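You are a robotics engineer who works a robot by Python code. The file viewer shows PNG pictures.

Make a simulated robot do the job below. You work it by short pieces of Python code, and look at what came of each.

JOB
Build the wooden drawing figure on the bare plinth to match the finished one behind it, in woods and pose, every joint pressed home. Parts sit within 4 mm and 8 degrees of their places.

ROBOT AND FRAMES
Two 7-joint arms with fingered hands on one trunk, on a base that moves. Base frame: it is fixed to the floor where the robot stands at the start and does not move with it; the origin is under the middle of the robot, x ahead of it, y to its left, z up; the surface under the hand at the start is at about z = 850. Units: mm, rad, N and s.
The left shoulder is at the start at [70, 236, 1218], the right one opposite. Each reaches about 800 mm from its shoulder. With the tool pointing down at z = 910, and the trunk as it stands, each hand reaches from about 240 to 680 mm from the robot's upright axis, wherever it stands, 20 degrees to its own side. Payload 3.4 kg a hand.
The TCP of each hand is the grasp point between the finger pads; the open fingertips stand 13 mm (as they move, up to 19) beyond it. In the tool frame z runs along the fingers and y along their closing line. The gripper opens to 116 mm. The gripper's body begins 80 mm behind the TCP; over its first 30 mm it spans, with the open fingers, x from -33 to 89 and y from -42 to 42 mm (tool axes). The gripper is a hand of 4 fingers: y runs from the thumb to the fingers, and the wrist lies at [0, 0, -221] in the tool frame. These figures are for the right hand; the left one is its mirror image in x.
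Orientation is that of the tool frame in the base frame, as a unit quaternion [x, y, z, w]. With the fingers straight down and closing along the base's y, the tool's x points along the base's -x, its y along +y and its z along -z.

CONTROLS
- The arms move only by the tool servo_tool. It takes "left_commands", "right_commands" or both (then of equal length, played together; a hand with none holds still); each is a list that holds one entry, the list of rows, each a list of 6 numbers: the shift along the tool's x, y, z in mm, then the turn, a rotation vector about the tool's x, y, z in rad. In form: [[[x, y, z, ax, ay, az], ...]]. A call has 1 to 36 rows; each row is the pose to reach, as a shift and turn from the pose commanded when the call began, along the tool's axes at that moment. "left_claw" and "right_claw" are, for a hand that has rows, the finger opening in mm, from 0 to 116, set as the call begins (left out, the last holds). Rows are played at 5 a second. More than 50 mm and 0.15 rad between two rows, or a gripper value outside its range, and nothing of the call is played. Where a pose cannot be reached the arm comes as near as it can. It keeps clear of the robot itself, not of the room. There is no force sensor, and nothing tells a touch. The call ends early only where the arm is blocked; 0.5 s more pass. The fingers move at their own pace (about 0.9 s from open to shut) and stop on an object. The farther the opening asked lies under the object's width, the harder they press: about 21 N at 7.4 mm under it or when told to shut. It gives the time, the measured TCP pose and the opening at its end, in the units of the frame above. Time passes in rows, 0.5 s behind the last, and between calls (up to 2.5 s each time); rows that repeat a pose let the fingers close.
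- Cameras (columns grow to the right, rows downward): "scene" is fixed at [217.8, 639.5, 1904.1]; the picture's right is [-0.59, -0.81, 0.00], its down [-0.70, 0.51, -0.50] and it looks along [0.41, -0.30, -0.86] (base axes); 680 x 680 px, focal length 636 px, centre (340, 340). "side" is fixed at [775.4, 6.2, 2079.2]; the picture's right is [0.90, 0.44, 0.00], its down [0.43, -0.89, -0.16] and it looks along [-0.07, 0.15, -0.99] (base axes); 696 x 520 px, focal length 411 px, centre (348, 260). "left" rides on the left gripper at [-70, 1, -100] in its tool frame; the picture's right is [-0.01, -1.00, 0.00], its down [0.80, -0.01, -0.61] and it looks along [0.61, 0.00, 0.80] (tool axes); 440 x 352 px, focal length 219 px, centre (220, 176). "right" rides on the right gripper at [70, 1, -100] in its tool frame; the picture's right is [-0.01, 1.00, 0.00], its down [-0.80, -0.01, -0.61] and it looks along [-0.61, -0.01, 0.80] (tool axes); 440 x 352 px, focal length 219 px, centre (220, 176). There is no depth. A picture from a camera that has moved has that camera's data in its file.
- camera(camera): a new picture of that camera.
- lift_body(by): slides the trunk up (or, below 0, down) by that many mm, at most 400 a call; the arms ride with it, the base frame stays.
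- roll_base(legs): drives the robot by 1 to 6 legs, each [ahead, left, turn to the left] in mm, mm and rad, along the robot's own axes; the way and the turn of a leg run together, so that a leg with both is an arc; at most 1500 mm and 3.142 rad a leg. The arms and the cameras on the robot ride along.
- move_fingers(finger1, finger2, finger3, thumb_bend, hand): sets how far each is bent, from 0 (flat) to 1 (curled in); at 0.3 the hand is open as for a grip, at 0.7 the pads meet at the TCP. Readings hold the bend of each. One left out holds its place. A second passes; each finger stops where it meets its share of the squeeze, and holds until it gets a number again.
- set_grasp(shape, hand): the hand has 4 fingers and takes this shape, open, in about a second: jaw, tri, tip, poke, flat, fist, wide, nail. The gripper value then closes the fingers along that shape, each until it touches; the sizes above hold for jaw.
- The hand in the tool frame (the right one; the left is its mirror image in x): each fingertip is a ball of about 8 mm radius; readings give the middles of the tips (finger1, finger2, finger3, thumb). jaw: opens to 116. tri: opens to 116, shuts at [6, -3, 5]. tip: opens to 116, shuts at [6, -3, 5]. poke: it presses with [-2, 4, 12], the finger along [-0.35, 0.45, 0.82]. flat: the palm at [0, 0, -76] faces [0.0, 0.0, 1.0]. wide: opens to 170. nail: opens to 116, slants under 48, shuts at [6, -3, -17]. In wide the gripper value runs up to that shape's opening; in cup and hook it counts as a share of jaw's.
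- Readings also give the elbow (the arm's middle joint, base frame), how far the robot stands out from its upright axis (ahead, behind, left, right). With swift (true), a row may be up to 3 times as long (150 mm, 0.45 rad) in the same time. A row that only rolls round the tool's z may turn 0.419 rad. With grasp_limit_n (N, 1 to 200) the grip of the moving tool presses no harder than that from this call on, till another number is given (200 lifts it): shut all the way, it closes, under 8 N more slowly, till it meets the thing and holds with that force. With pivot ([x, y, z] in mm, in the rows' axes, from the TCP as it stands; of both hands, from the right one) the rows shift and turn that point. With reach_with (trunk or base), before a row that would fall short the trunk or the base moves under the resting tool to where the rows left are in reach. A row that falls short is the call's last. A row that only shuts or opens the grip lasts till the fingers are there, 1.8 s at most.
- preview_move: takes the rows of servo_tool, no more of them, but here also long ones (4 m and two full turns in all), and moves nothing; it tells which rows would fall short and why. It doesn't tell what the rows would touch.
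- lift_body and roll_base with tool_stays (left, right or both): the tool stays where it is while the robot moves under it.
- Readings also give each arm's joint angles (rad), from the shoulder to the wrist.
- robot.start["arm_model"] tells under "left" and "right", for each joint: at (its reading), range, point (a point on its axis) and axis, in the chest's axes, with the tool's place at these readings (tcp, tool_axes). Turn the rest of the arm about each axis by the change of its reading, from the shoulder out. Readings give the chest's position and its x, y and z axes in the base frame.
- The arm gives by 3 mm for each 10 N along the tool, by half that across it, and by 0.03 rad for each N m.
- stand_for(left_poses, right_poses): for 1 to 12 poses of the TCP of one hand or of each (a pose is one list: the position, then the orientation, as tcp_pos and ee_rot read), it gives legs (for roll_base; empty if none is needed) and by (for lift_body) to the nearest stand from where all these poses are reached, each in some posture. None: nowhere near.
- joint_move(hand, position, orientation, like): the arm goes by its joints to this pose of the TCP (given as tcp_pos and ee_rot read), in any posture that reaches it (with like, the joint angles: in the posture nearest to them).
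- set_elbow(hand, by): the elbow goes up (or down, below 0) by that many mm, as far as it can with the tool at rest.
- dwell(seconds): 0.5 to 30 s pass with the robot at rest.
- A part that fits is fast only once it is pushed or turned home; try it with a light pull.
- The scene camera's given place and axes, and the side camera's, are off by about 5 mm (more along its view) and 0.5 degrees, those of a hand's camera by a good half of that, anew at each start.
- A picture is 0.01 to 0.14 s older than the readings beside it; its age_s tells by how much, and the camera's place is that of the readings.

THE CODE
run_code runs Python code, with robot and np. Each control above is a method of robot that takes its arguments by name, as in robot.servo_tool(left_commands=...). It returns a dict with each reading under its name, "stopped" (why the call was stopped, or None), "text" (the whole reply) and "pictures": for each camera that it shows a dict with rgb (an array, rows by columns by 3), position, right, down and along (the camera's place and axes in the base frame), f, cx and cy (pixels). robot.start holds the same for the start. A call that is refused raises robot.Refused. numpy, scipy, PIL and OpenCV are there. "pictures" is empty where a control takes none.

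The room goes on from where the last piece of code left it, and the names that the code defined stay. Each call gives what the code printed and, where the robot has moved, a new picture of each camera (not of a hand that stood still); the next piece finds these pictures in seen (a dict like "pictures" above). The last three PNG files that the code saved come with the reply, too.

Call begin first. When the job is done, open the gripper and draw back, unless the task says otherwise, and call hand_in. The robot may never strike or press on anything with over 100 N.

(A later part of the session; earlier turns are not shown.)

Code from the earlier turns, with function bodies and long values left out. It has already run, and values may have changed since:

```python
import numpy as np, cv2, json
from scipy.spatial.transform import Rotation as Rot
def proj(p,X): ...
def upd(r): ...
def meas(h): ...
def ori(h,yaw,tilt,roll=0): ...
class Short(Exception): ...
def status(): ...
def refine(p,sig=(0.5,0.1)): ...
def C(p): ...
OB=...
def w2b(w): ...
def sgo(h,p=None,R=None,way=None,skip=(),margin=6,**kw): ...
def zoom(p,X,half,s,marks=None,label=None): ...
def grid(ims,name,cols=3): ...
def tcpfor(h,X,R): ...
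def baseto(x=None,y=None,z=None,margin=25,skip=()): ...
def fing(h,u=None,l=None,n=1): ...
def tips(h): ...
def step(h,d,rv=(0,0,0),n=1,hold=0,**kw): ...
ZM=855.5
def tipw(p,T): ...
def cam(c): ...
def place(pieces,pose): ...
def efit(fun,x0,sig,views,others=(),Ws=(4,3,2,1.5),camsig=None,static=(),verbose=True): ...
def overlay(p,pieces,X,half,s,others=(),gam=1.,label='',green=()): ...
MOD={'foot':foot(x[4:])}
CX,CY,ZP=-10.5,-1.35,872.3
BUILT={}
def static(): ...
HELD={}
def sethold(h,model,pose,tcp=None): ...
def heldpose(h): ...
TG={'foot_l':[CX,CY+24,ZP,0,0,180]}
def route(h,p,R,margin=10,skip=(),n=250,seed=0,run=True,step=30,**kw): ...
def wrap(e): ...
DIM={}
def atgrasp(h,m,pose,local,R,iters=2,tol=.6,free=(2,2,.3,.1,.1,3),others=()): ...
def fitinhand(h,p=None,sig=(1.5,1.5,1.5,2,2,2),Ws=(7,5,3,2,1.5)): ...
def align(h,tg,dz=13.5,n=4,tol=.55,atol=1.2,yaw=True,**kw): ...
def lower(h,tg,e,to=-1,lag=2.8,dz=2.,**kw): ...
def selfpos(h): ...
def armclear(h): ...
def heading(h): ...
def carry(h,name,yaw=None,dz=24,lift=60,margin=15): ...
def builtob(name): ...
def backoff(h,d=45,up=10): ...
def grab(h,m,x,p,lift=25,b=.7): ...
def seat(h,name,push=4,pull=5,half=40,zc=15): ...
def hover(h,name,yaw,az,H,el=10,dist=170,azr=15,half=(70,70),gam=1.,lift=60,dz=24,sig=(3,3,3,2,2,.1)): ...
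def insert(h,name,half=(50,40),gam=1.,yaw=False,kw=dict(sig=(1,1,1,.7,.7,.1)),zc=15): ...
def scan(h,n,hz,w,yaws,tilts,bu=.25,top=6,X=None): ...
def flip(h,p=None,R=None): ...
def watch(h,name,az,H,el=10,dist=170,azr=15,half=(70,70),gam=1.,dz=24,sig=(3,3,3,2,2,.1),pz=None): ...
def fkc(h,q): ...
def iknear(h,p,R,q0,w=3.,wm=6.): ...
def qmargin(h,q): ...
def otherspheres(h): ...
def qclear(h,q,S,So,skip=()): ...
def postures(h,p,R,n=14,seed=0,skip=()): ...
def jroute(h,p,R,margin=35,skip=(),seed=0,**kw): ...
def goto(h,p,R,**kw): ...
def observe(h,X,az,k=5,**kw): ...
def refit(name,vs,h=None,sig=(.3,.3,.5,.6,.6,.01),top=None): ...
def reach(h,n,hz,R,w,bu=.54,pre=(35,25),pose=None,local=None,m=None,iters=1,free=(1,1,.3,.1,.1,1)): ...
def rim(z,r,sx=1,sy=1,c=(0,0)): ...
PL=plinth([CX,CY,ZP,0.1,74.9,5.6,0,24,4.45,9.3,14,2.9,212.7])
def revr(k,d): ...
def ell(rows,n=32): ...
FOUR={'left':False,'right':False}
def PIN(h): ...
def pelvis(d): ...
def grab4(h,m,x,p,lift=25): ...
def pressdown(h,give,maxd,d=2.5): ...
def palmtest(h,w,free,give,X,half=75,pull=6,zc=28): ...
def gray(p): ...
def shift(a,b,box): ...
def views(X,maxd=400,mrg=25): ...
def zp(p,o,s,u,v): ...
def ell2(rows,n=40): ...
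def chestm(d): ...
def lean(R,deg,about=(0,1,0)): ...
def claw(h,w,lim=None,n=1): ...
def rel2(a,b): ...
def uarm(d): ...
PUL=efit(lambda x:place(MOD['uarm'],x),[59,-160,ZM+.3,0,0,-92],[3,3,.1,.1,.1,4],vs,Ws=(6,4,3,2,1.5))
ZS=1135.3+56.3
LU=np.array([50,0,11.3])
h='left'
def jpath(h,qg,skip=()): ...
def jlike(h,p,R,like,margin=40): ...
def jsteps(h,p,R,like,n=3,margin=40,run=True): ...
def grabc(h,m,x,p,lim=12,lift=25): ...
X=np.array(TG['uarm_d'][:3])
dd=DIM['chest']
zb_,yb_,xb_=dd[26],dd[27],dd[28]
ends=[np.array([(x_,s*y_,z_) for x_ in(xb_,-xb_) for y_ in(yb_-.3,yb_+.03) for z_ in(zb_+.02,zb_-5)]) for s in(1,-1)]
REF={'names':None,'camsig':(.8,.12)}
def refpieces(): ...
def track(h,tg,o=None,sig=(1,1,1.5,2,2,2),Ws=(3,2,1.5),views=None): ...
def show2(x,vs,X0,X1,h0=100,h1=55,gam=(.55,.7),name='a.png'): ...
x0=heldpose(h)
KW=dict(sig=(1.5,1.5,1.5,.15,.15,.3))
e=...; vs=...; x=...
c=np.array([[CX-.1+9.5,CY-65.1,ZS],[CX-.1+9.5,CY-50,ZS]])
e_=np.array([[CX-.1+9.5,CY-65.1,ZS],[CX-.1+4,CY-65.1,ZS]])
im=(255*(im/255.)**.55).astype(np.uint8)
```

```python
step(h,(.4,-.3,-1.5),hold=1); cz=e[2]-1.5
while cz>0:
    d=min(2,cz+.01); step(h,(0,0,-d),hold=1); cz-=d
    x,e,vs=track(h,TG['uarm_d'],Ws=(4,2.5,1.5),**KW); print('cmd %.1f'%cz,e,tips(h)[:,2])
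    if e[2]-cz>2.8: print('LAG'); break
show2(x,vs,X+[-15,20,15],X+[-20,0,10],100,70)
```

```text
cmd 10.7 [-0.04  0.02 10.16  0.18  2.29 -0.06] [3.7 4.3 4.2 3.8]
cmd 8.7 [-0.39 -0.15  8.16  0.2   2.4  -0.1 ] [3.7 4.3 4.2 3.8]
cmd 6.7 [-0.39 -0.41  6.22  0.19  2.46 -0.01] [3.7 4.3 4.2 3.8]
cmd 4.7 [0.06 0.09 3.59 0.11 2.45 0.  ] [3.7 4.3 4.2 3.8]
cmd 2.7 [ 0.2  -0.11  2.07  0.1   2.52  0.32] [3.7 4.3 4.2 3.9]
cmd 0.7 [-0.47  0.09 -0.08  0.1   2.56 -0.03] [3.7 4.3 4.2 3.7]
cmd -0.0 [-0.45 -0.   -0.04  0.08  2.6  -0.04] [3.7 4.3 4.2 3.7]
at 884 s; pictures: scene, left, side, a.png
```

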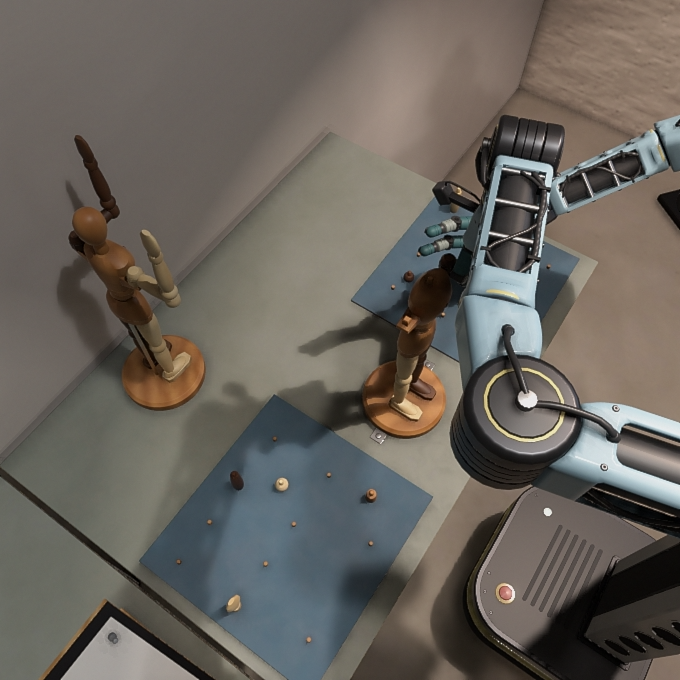

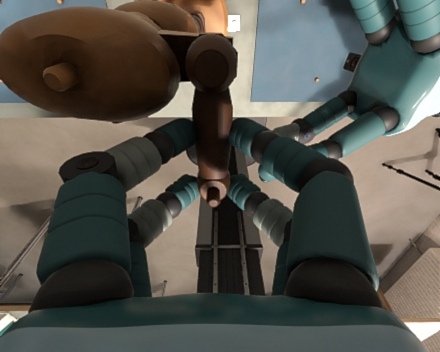

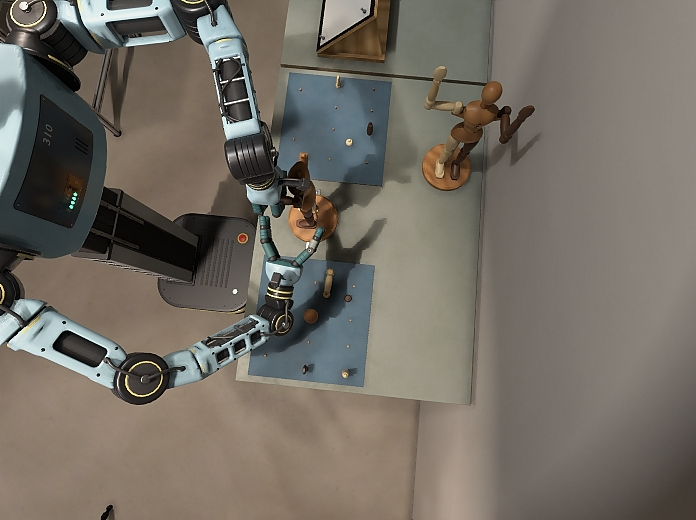

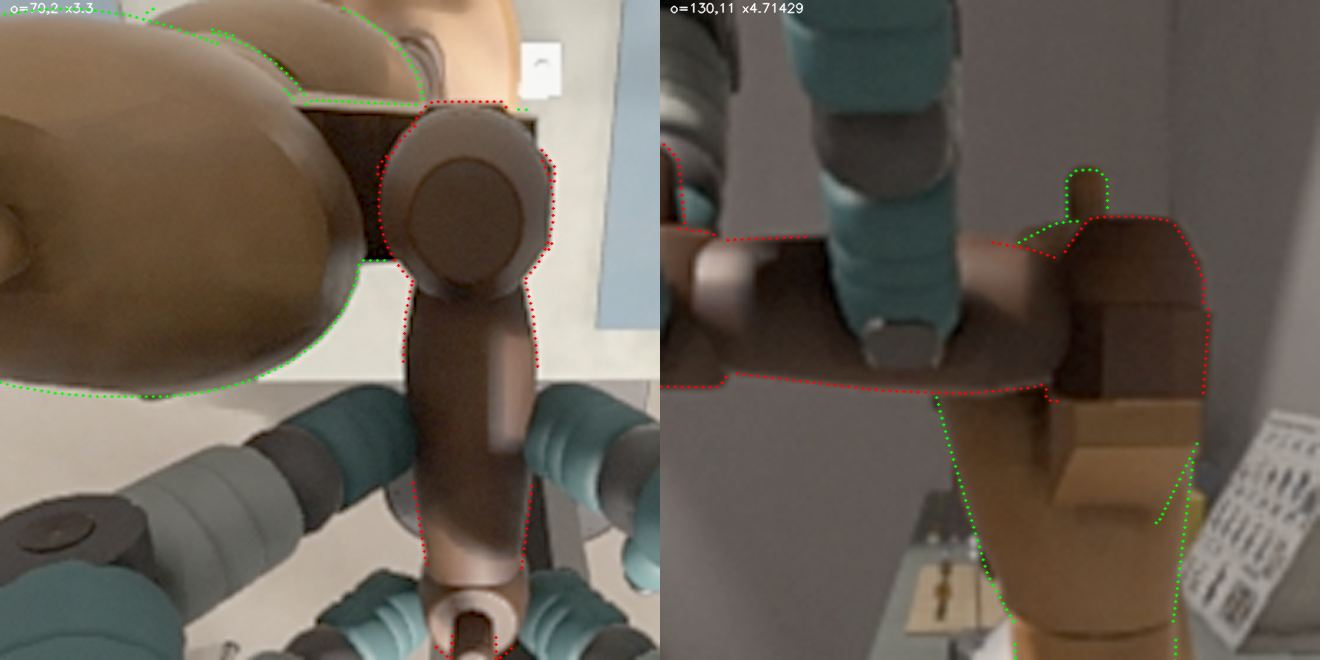

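```python
step(h,(0,0,-1.5),hold=1); a=cam('right')
claw(h,22,n=2); b=cam('right'); claw(h,29,n=2); upd(robot.dwell(seconds=.5)); c=cam('right')
x,e,vs=track(h,TG['uarm_d'],Ws=(7,5,3,2,1.5),sig=(1,1,1.5,2,4,2)); print(e,tips(h).ravel())
for q in(b,c): q.update({k:a[k] for k in('position','right','down','along')})
grid([(255*(zoom(q,X+[-30,0,10],75,3.4)/255.)**.7).astype(np.uint8) for q in(a,b,c)],'c.png')
```

```text
[ 0.13 -0.23 -0.41 -0.88  0.52  0.12] [-19.   23.5   5.3  19.4  22.4   4.1  19.  -21.9   3.2 -19.5 -23.    5.4]
at 888 s; pictures: scene, left, side, c.png
```

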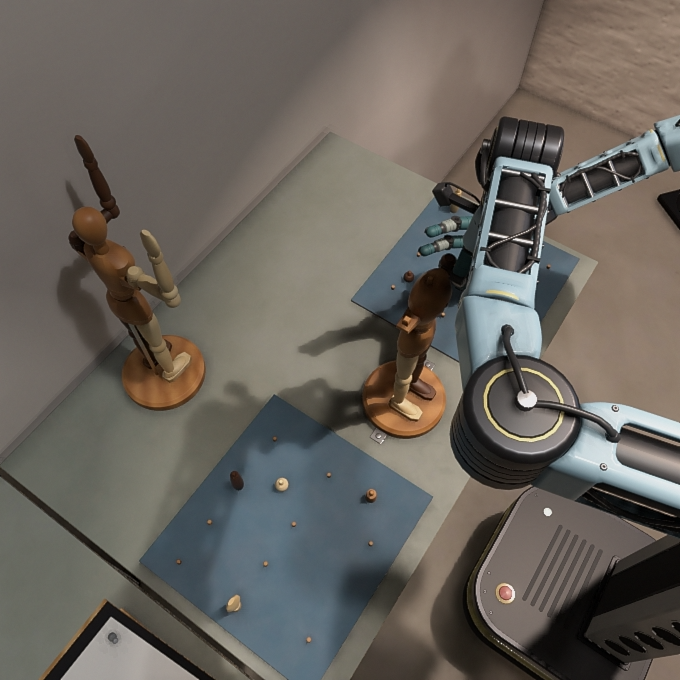

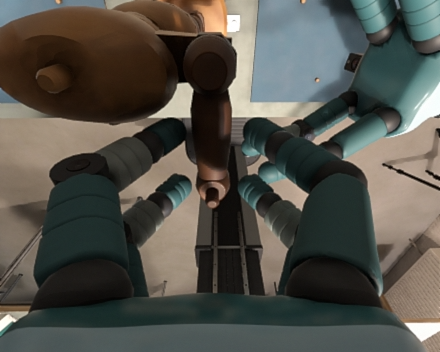

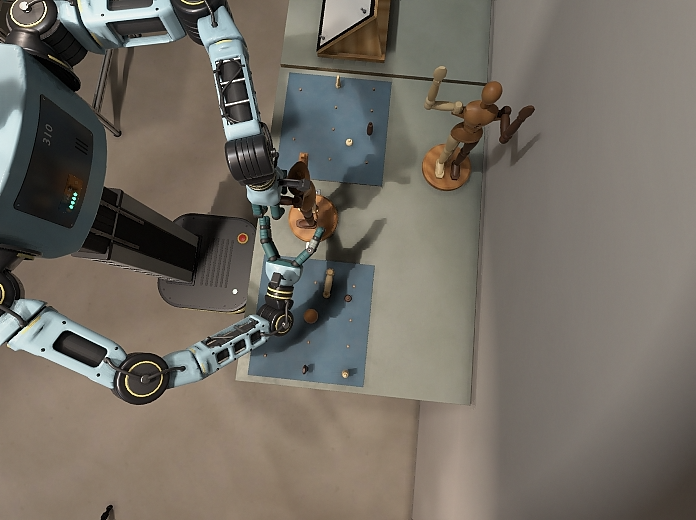

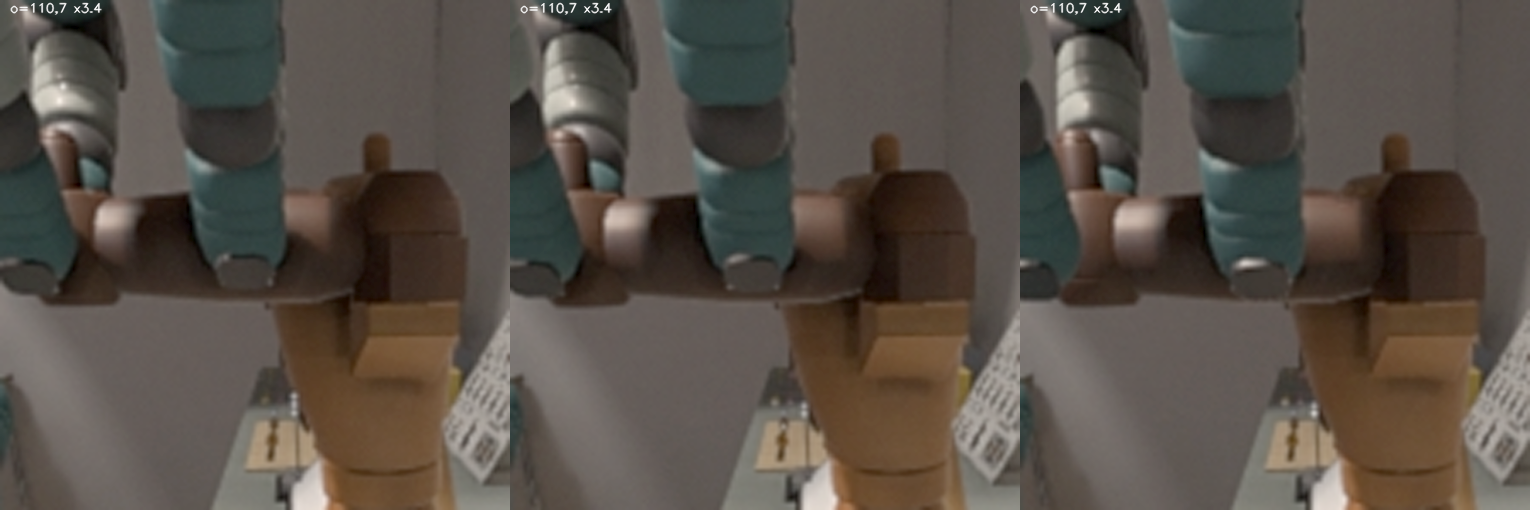

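```python
HELD.pop(h); BUILT['uarm_d']=('uarm',np.array(TG['uarm_d'],float)); OB.pop('tmp'); OB.pop('B_shpeg_d')
OB['B_uarm_d']=OB.pop('tmp2'); OB['B_uarm_d']=((CX,CY-55.4,ZS+11),(CX-66,CY-55.4,ZS+11),12.5); OB['B_uarm_d_peg']=((CX-66,CY-55.4,ZS+20),(CX-66,CY-55.4,ZS+27),4)
step(h,(0,0,36),n=4,hold=1); claw(h,29,200); fing(h,.7,w2b(34)); print(tips(h).ravel())
def locate(h,names=None):
    p=cam(h); p['extra']=np.zeros(6); st,rest=refpieces()
    efit(lambda x:[],[0],[1],[p],others=rest,static=st,camsig=REF['camsig'],Ws=(6,4,2.5,1.5),verbose=False); return p
REF['names']=['chest','pelvis','uarm_d']
for it in range(3):
    p=locate(h); T=tipw(p,tips(h)); m=(T[0]+T[3])/2; d=X+[0,0,24.1+7.8+5]-m; print(m,d,p['extra'])
    if np.abs(d).max()<.9: break
    step(h,d,n=max(1,int(np.abs(d).max()/10)),hold=1)
b=cam('right')
grid([overlay(p,place(MOD['uarm'],BUILT['uarm_d'][1]),X+[-15,10,20],110,3,gam=.6),(255*(zoom(b,X+[-10,0,20],110,3)/255.)**.7).astype(np.uint8)],'a.png')
```

```text
[-19.1   9.6   4.7  18.7  25.1   4.9  19.  -24.5   4.7 -18.9  -8.7   4.8]
[ -42.16  -58.34 1236.32] [31.56  1.59 -7.82] [ 1.   -0.85  1.58 -0.   -0.16  0.1 ]
[  -9.49  -55.02 1230.02] [-1.11 -1.73 -1.52] [-0.36 -0.6   0.91  0.11 -0.15  0.13]
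[ -12.11  -56.78 1229.17] [ 1.51  0.03 -0.67] [-1.    0.19  1.27  0.08 -0.17  0.1 ]
at 893 s; pictures: scene, left, side, a.png
```

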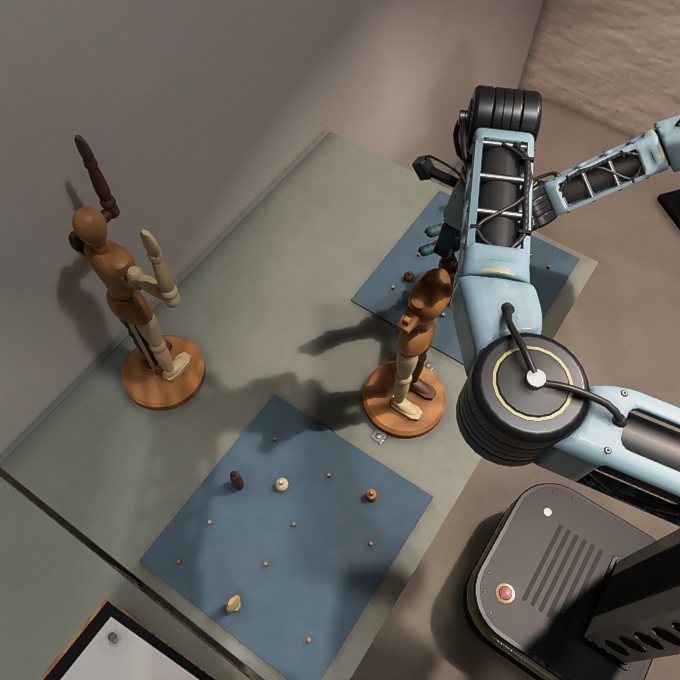

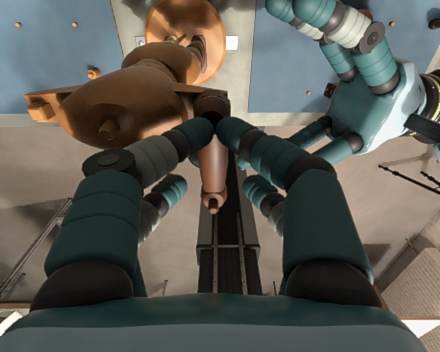

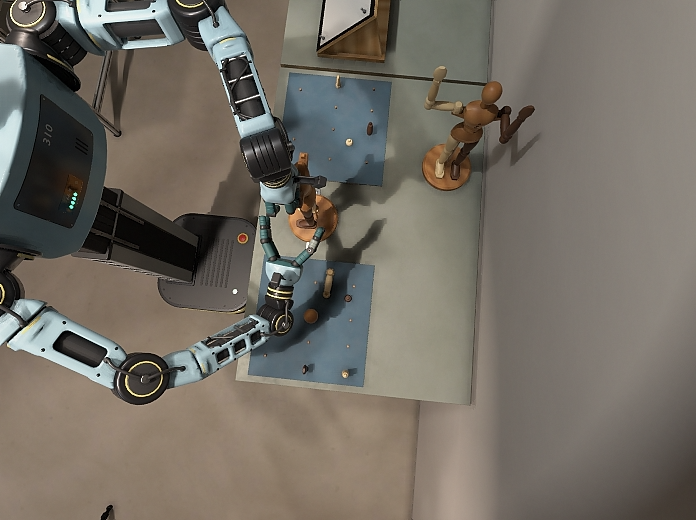

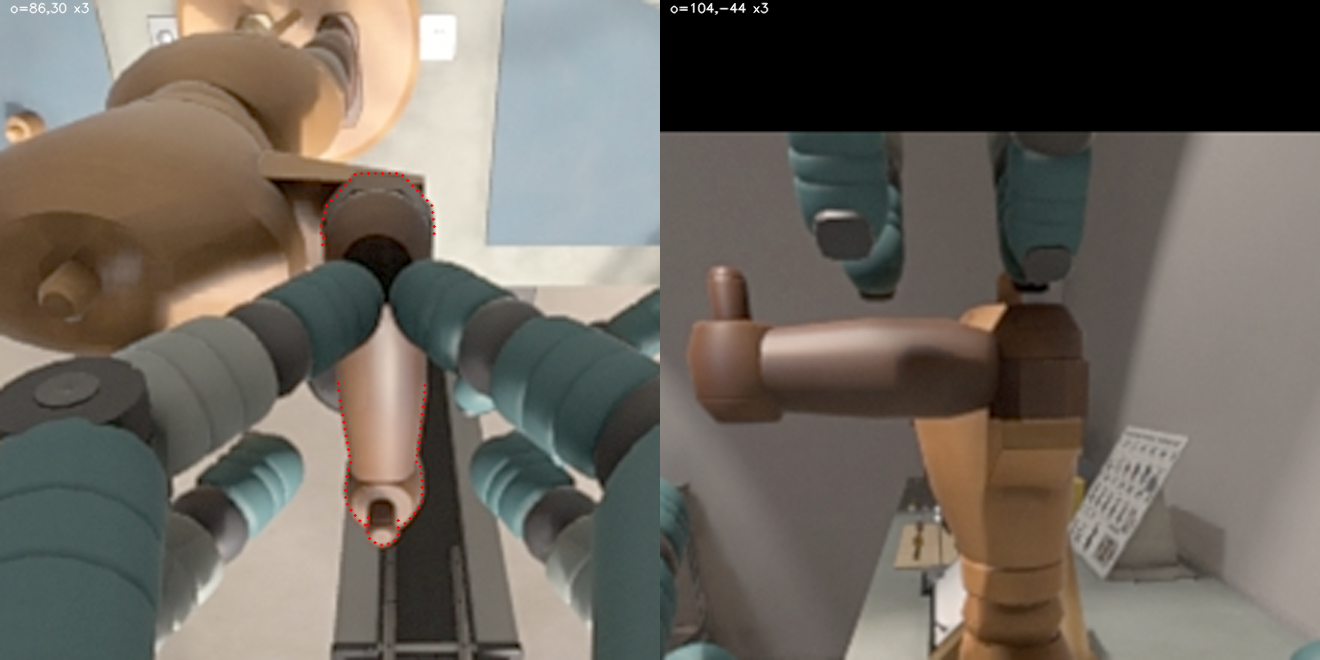

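```python
def boxat(p,X,hw,hh=None):
    u,v=proj(C(p),np.asarray(X,float)).round().astype(int); hh=hh or hw; return (max(u-hw,5),max(v-hh,1),min(u+hw,434),min(v+hh,340))
def pressw(h,give,maxd,pts,d=1.5,lim=7,back=True):
    "press down, watching the points pts in the other hand's camera"
    o='left' if h=='right' else 'right'; a=cam(o); bx=[boxat(a,P,13) for P in pts]; z0=meas(h)[0][2]; c=0; t0=tips(h).copy()
    while c<maxd:
        step(h,(0,0,-d)); c+=d; g=c-(z0-meas(h)[0][2]); b=cam(o); s=[shift(a,b,B_) for B_ in bx]
        print('%.1f give %.1f'%(c,g),*[q[:2] for q in s],'tips',np.abs(tips(h)-t0).max().round(1))
        if g>=give or max(np.hypot(*q[:2]) for q in s)>lim: break
    upd(robot.dwell(seconds=.5)); b=cam(o)
    if back: step(h,(0,0,c),n=3,hold=1)
    e=cam(o); print('after',*[shift(a,e,B_) for B_ in bx])
    for q in(b,e): q.update({k:a[k] for k in('position','right','down','along')})
    return a,b,e
def strip(vs,X,half,s,gam=.7,name='c.png'): grid([(255*(zoom(q,X,half,s)/255.)**gam).astype(np.uint8) for q in vs],name)
vs=pressw(h,7.5,18,[X+[0,-8,0],X+[-66,0,12],[CX,CY-20,1135],[CX,CY-38,1078]])
strip(vs,X+[-20,0,-30],110,2.3)
```

```text
1.5 give 0.0 (-0.12, 0.03) (0.07, 0.07) (-0.12, 0.04) (-0.19, -0.01) tips 0.0
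3.0 give 0.5 (-0.16, 0.01) (0.07, 0.06) (-0.16, 0.02) (-0.19, -0.03) tips 0.0
4.5 give 0.1 (-0.07, 0.01) (0.07, 0.04) (-0.17, 0.02) (-0.19, -0.03) tips 0.0
6.0 give 1.3 (0.34, 0.46) (0.3, 0.27) (0.08, 0.25) (-0.09, 0.1) tips 0.0
7.5 give 2.5 (0.42, 0.64) (0.35, 0.33) (0.29, 0.34) (0.03, 0.27) tips 0.0
9.0 give 3.2 (0.66, 0.48) (0.88, 0.32) (0.62, 0.47) (0.37, 0.38) tips 2.3
10.5 give 4.9 (0.91, 0.6) (1.24, 0.91) (0.68, 0.65) (0.52, 0.46) tips 0.6
12.0 give 6.2 (0.93, 0.55) (1.23, 0.86) (0.68, 0.6) (0.53, 0.44) tips 0.6
13.5 give 8.0 (1.17, 0.93) (1.82, 0.95) (0.85, 0.63) (0.57, 0.32) tips 1.8
after (-0.29, 0.66, 0.991) (0.29, 0.5, 0.995) (-0.19, 0.23, 0.989) (-0.28, 0.16, 0.997)
at 901 s; pictures: scene, side, c.png
```

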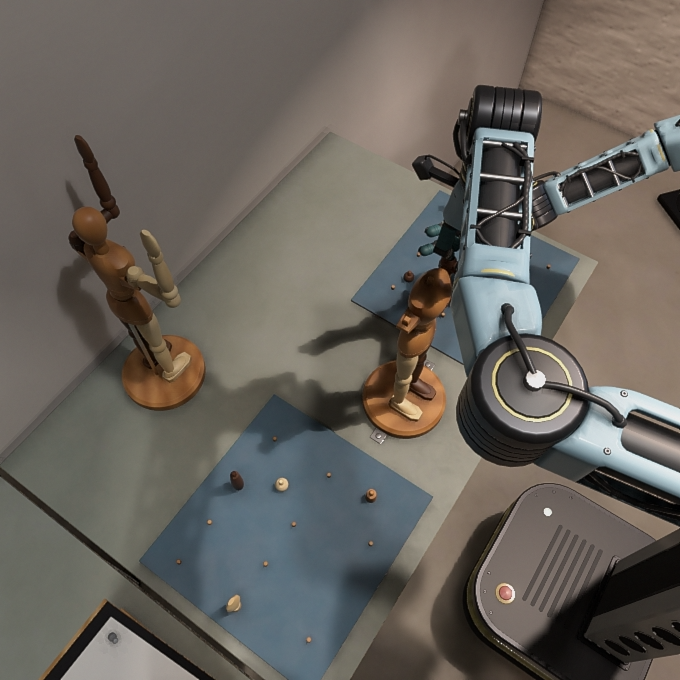

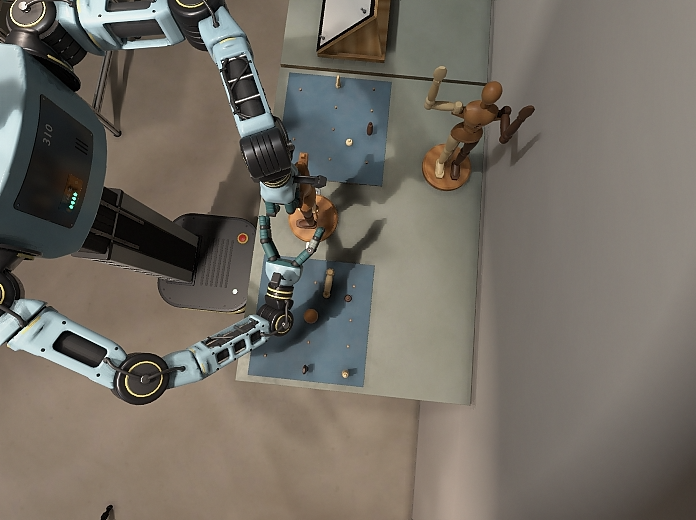

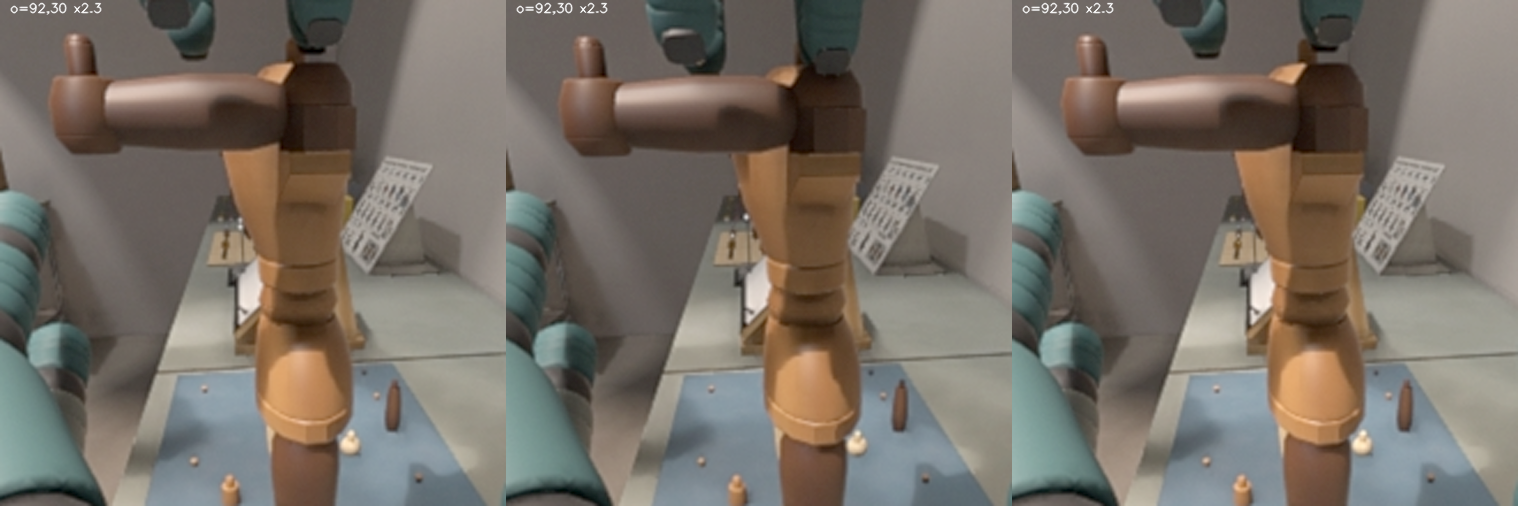

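```python
def tug(h,pts,w,lim=3,pull=2.0,four=True,bu=None):
    "light grip, short pull; pts: the part first, then what it sits on"
    o='left' if h=='right' else 'right'
    claw(h,0,lim,n=3); a=cam(o); t0=tips(h).copy(); print('grip',t0[:,1]); bx=[boxat(a,P,10) for P in pts]; z0=meas(h)[0][2]
    step(h,(0,0,pull),hold=2); b=cam(o); print('pull %.1f'%(meas(h)[0][2]-z0),*[shift(a,b,B_) for B_ in bx])
    step(h,(0,0,-pull),hold=1); claw(h,w,n=2); claw(h,w,200)
    b.update({k:a[k] for k in('position','right','down','along')}); return a,b
claw(h,30,n=2); step(h,(-33,0,0),n=3,hold=1)
p=locate(h); T=tipw(p,tips(h)); m=T.mean(0); d=X+[-50,0,11]-m; print(d)
step(h,(d[0],d[1],d[2]+8),n=2,hold=1)
p=locate(h); T=tipw(p,tips(h)); m=T.mean(0); d=X+[-50,0,11]-m; print(d); step(h,d,hold=1)
vs=tug(h,[X+[0,-8,18],X+[-52,0,20],X+[0,-10,-8]],30)
strip(vs,X+[-30,0,5],75,4)
```

```text
[  2.3   -1.84 -25.29]
[-2.59  0.71 -4.14]
grip [ 19.   18.4 -12.6 -12.3]
pull 1.3 (0.04, -0.1, 0.975) (0.06, -0.57, 0.994) (-0.31, -0.29, 0.99)
at 908 s; pictures: scene, left, side, c.png
```

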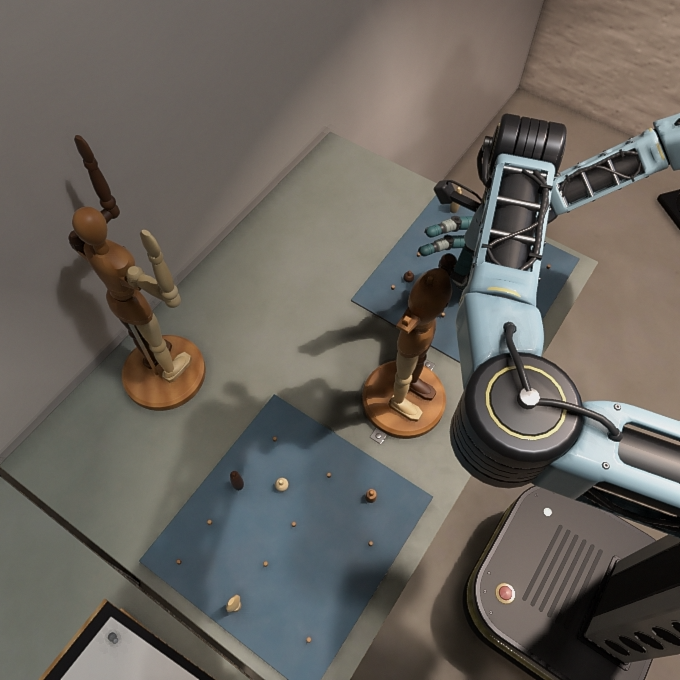

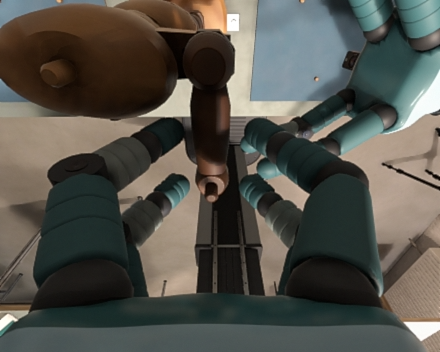

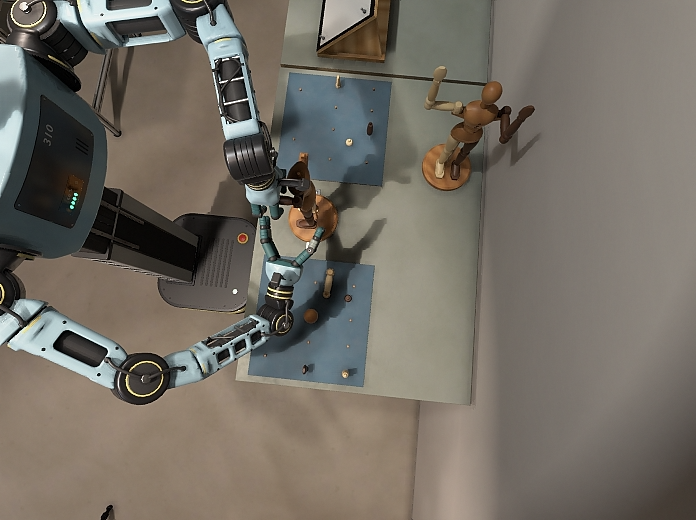

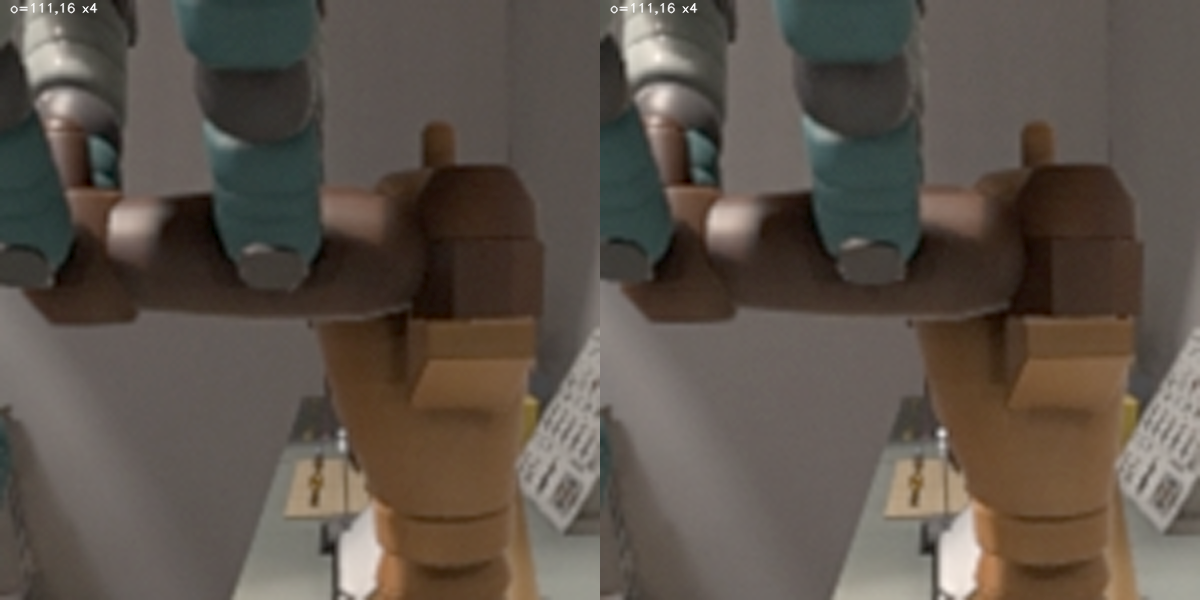

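```python
step(h,(0,0,70),n=4); FOUR['left']=False
sgo('left',way=[(np.array([-110,60,1290.]),ori('left',-10,0)),(np.array([-110,190,1270.]),ori('left',-20,10))],margin=20)
h='right'; backoff(h,70,0)
FOUR[h]=True; claw(h,33,n=1)
sgo(h,way=[(np.array([-20,-250,1160.]),ori(h,40,95)),(np.array([10,-280,1130.]),ori(h,15,70))],margin=20); status()
RU=ori(h,PUL[5]+180,0); G=place([LU[None]],PUL)[0][0]
sgo(h,way=[(np.array([20,-260,1080.]),ori(h,15,30)),(np.array([30,-230,1060.]),ori(h,45,0))],margin=20); status()
```

```text
base [-525.79  -91.17] -0.1 chest z 1419.3
left [-109.98  189.33 1270.9 ] q [1.571, 1.33, -1.33, 2.168, 1.621, -1.618, 2.065] elbow [-363.  406. 1427.] w 29.6
right [   9.87 -280.17 1129.4 ] q [0.672, 1.14, -1.328, 2.098, 2.705, 0.712, 0.072] elbow [-366. -563. 1314.] w 31.9
Traceback (most recent call last):
  File "code158", line 8, in <module>
    sgo(h,way=[(np.array([20,-260,1080.]),ori(h,15,30)),(np.array([30,-230,1060.]),ori(h,45,0))],margin=20); status()
    ~~~^^^^^^^^^^^^^^^^^^^^^^^^^^^^^^^^^^^^^^^^^^^^^^^^^^^^^^^^^^^^^^^^^^^^^^^^^^^^^^^^^^^^^^^^^^^^^^^^^^^^
  File "code22", line 57, in sgo
    return go(h,way=way,**kw)
  File "code15", line 9, in go
    if pre: chk({h+'_commands':[rel(p0,R0,mkrows(p0,R0,way,60,.2)[:36])]})
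            ~~~^^^^^^^^^^^^^^^^^^^^^^^^^^^^^^^^^^^^^^^^^^^^^^^^^^^^^^^^^^^
  File "code15", line 5, in chk
    if 'short' in t: raise Short(t.split('fingertips')[0])
                     ^^^^^^^^^^^^^^^^^^^^^^^^^^^^^^^^^^^^^
Short: right hand would fall short: row 1, 2, 3, 4, 5, 6, 7, 8 (row 1: joint 5 at its end (1 is at the shoulder); short by 6.0 mm and 0.07 rad; another posture of the arm reaches the last pose; with reach_with the robot looks for a place from which the rows are in reach)
right
at 919 s; pictures: scene, right, left, side
```

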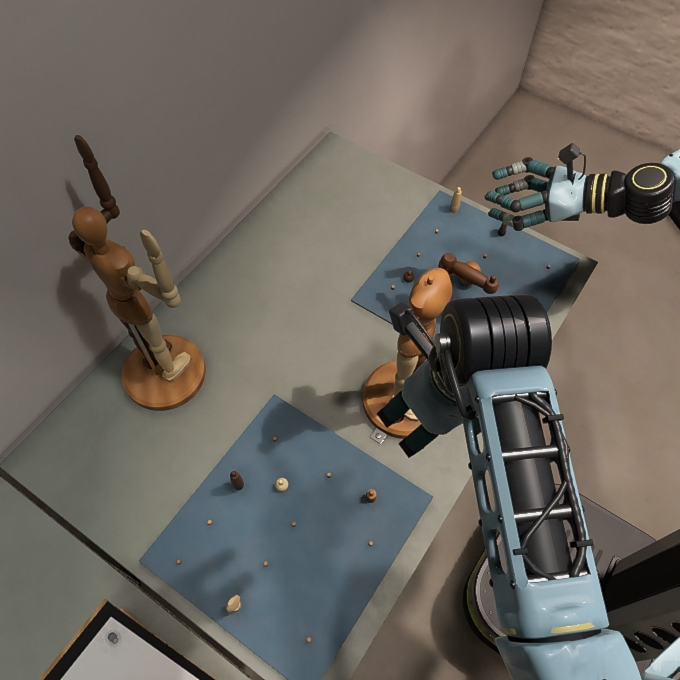

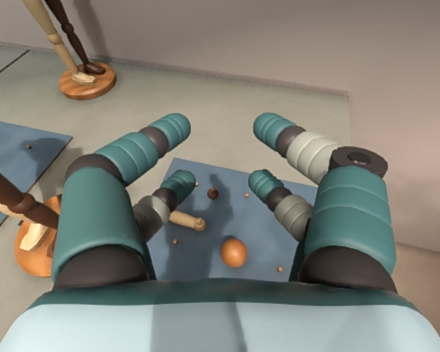

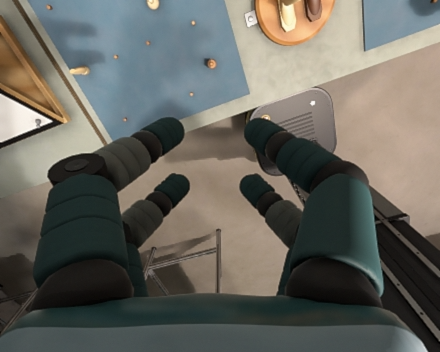

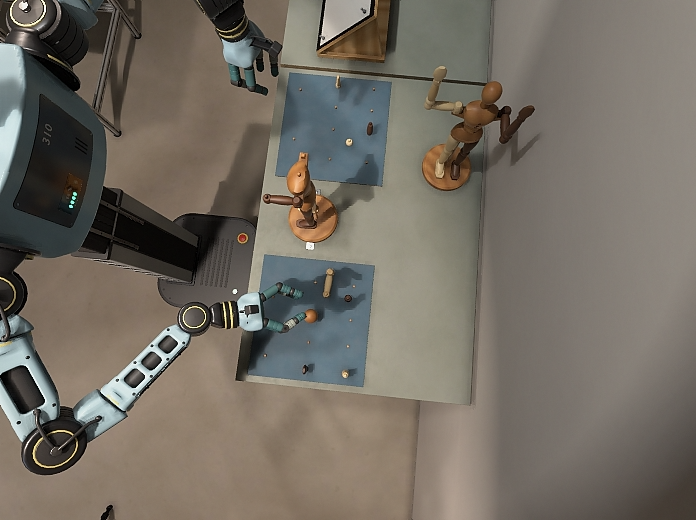

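```python
try:
    jlike(h,np.array([20,-270,1090.]),ori(h,75,0),[1.3,0.7,-1.2,1.4,1.2,-1.5,0.7],margin=45)
except Short as ex:
    print(ex); jsteps(h,np.array([20,-270,1090.]),ori(h,75,0),[1.3,0.7,-1.2,1.4,1.2,-1.5,0.7],n=3,margin=45)
status()
```

```text
goal [ 1.29  0.58 -1.48  1.31  1.36 -1.45  1.  ] clear 35.2 box [  -8. -282. 1076.] [  23. -125. 1163.]
joint path too close
  [ 0.22  0.94 -0.59  1.64  2.35 -0.51  0.01] 143 [   7. -282. 1116.]
  [ 0.91  0.91 -1.12  1.39  1.97 -1.01  0.32] 160 [  12. -277. 1103.]
  [ 1.35  0.58 -1.58  1.31  1.42 -1.4   1.01] 119 [   2. -273. 1078.]
-> [1.332, 0.595, -1.536, 1.34, 1.401, -1.426, 1.016] [  19.02 -269.35 1090.1 ]
base [-525.82  -91.26] -0.1 chest z 1417.2
left [-109.98  189.33 1271.  ] q [1.574, 1.332, -1.326, 2.168, 1.625, -1.623, 2.065] elbow [-366.  405. 1424.] w 29.6
right [  19.02 -269.35 1090.1 ] q [1.332, 0.595, -1.536, 1.34, 1.401, -1.426, 1.016] elbow [-221. -456. 1360.] w 32.1
at 924 s; pictures: scene, right, side
```

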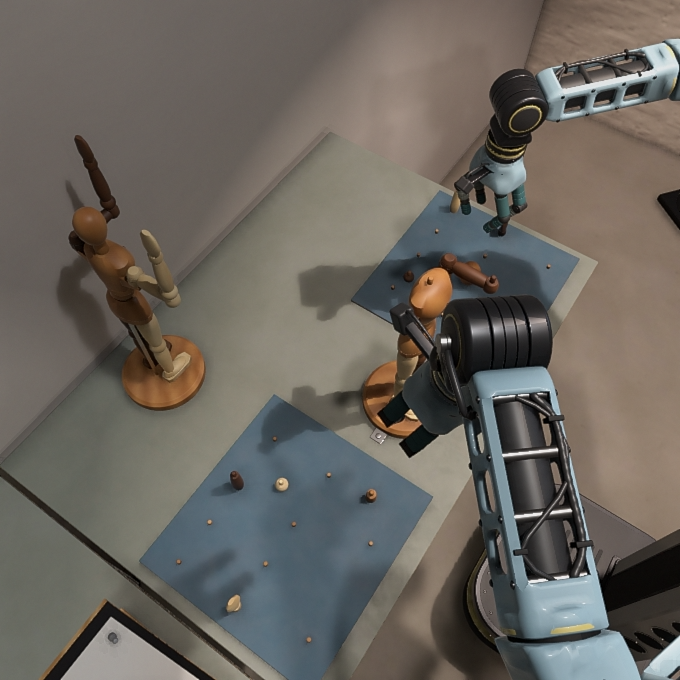

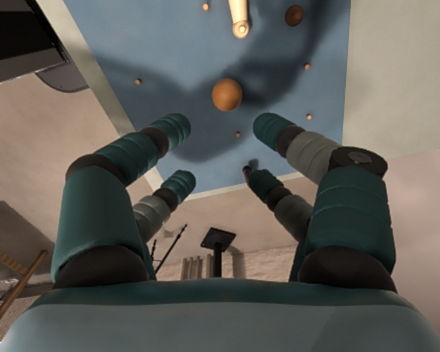

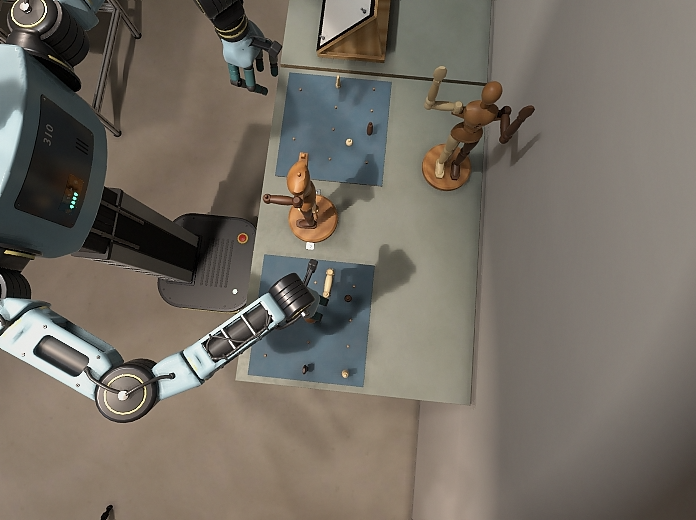

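```python
baseto(-520,-60,1310)
sgo(h,way=[(tcpfor(h,G,RU)+[0,0,90],RU),(tcpfor(h,G,RU)+[0,0,45],RU)],margin=12,hold=1)
status(); print(armclear(h))
p=cam(h); print(refine(p),p['extra'])
x=efit(lambda x:place(MOD['uarm'],x),PUL,[2,2,.3,.1,.1,2],[p],Ws=(5,3,2,1.5))
grid([overlay(p,place(MOD['uarm'],x),G+[0,17,0],110,4)],'a.png')
```

```text
base [-521.68  -58.82] -0.2 chest z 1311.3
left [-104.36  219.96 1162.8 ] q [1.557, 1.332, -1.312, 2.171, 1.621, -1.623, 2.066] elbow [-361.  437. 1318.] w 29.6
right [  58.3 -213.2  915.2] q [1.227, 0.347, -1.543, 0.946, 1.354, -1.307, 0.693] elbow [-201. -361. 1225.] w 32.1
[(20.1, 'uarm_l'), (38.4, 'elbow_d_peg'), (39.7, 'head')]
11 [-0.15 -0.06  0.1  -0.02 -0.04  0.  ]
fit [  61.37 -160.08  856.85   -0.11   -0.02  -93.66] sd [0.07 0.09 0.24 0.1  0.1  0.12] n/med [(219, 0.42)]
at 930 s; pictures: scene, right, left, side, a.png
```

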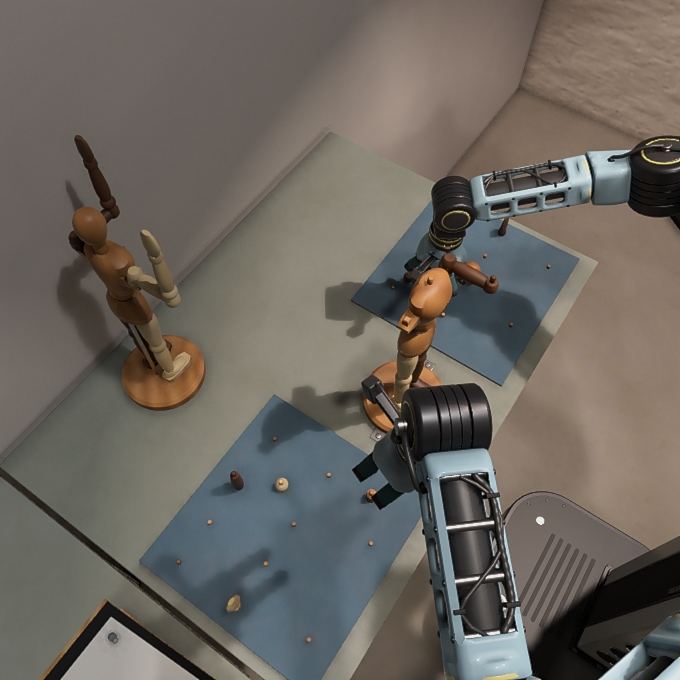

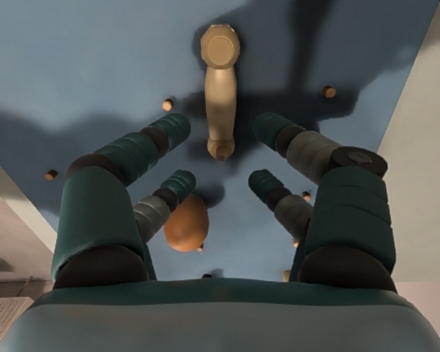

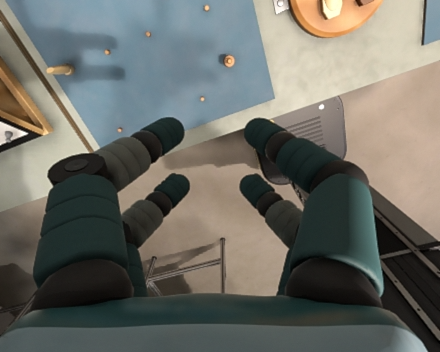

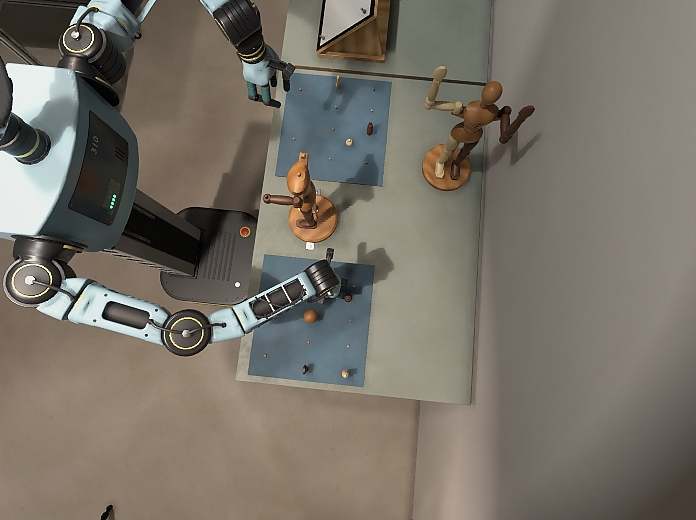

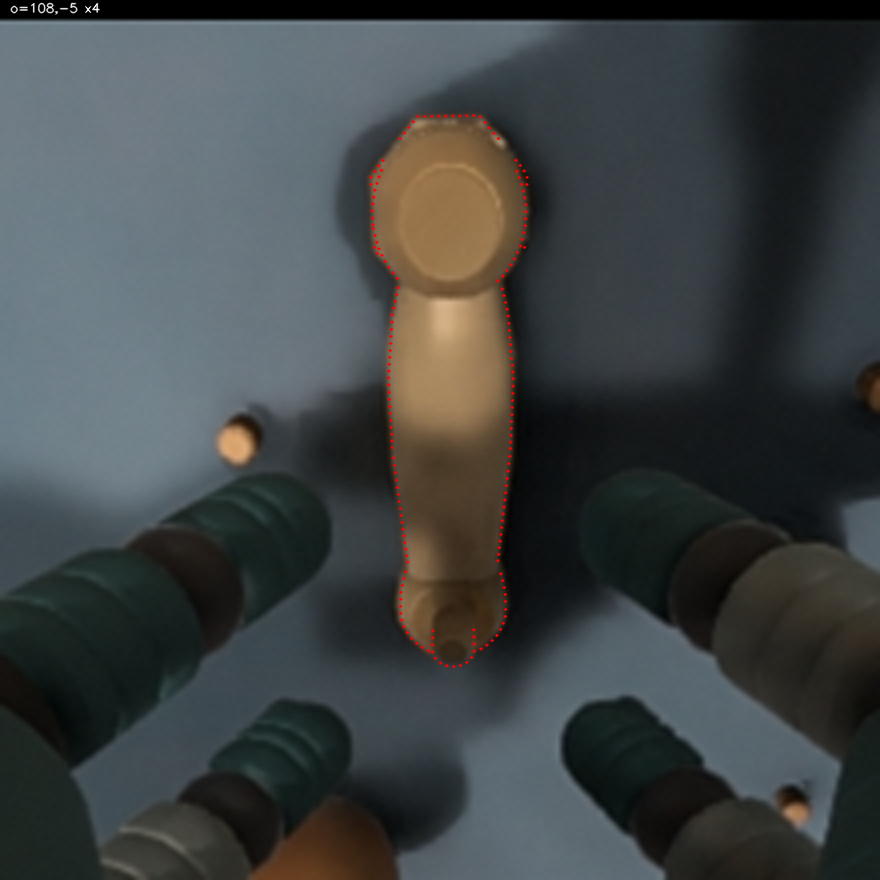

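```python
PUL=x.copy(); PUL[2]=ZM+.5; LU2=np.array([48.5,0,11.]); G=place([LU2[None]],PUL)[0][0]
route(h,tcpfor(h,G,RU)+[0,0,3],RU,skip=('uarm_l','table'),step=10,hold=1,margin=6)
x,p=atgrasp(h,'uarm',PUL,LU2,RU,iters=2,free=(1,1,.3,.1,.1,1),tol=.9)
T=tipw(p,tips(h)); Rz=Rot.from_euler('z',np.radians(x[5])).as_matrix(); Tl=(T-x[:3])@Rz; print(Tl.round(1))
im0=overlay(p,place(MOD['uarm'],x),G+[0,17,0],130,2.6)
if np.abs(Tl.mean(0)-LU2).max()<2:
    grabc(h,'uarm',x,p); p=fitinhand(h); print(heldpose(h))
grid([im0,overlay(p,place(MOD['uarm'],heldpose(h)),G+[0,17,25],130,2.6)],'a.png')
```

```text
n 10 extra [ 0.2 -0.1  0.1  0.   0.   0. ] part [  61.45 -161.01  856.61   -0.05   -0.08  -94.02] to go [ 0.69 -1.01 -2.25]
n 10 extra [ 0.2 -0.8  1.7  0.1  0.1  0. ] part [  61.46 -160.46  856.57   -0.04   -0.07  -94.05] to go [-0.37  0.07  1.29]
n 10 extra [ 0.9  0.4 -0.7 -0.   0.2  0. ] part [  61.1  -160.94  856.57   -0.05   -0.08  -93.98] to go [-0.71 -0.93 -1.68]
[[ 28.9  24.1  12.7]
 [ 66.4  25.9  12.4]
 [ 66.7 -23.1  12.2]
 [ 28.7 -23.7  12.1]]
closed [ 18.5  17.    4.  -20.   15.4   3.5 -18.8 -16.1   4.8  19.8 -13.6   4.3]
lifted [ 18.5  17.    4.  -20.   15.4   3.5 -18.8 -16.1   4.8  19.8 -13.6   4.3]
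fit [  63.05 -160.81  882.01    0.82   -0.94  -95.2 ] sd [0.07 0.06 0.24 0.28 0.3  0.1 ] n/med [(193, 0.26)]
in-hand change [ 3.63 -0.08  0.63  0.87 -0.86 -1.22]
[  63.05 -160.81  882.01    0.82   -0.94  -95.2 ]
at 936 s; pictures: scene, right, side, a.png
```

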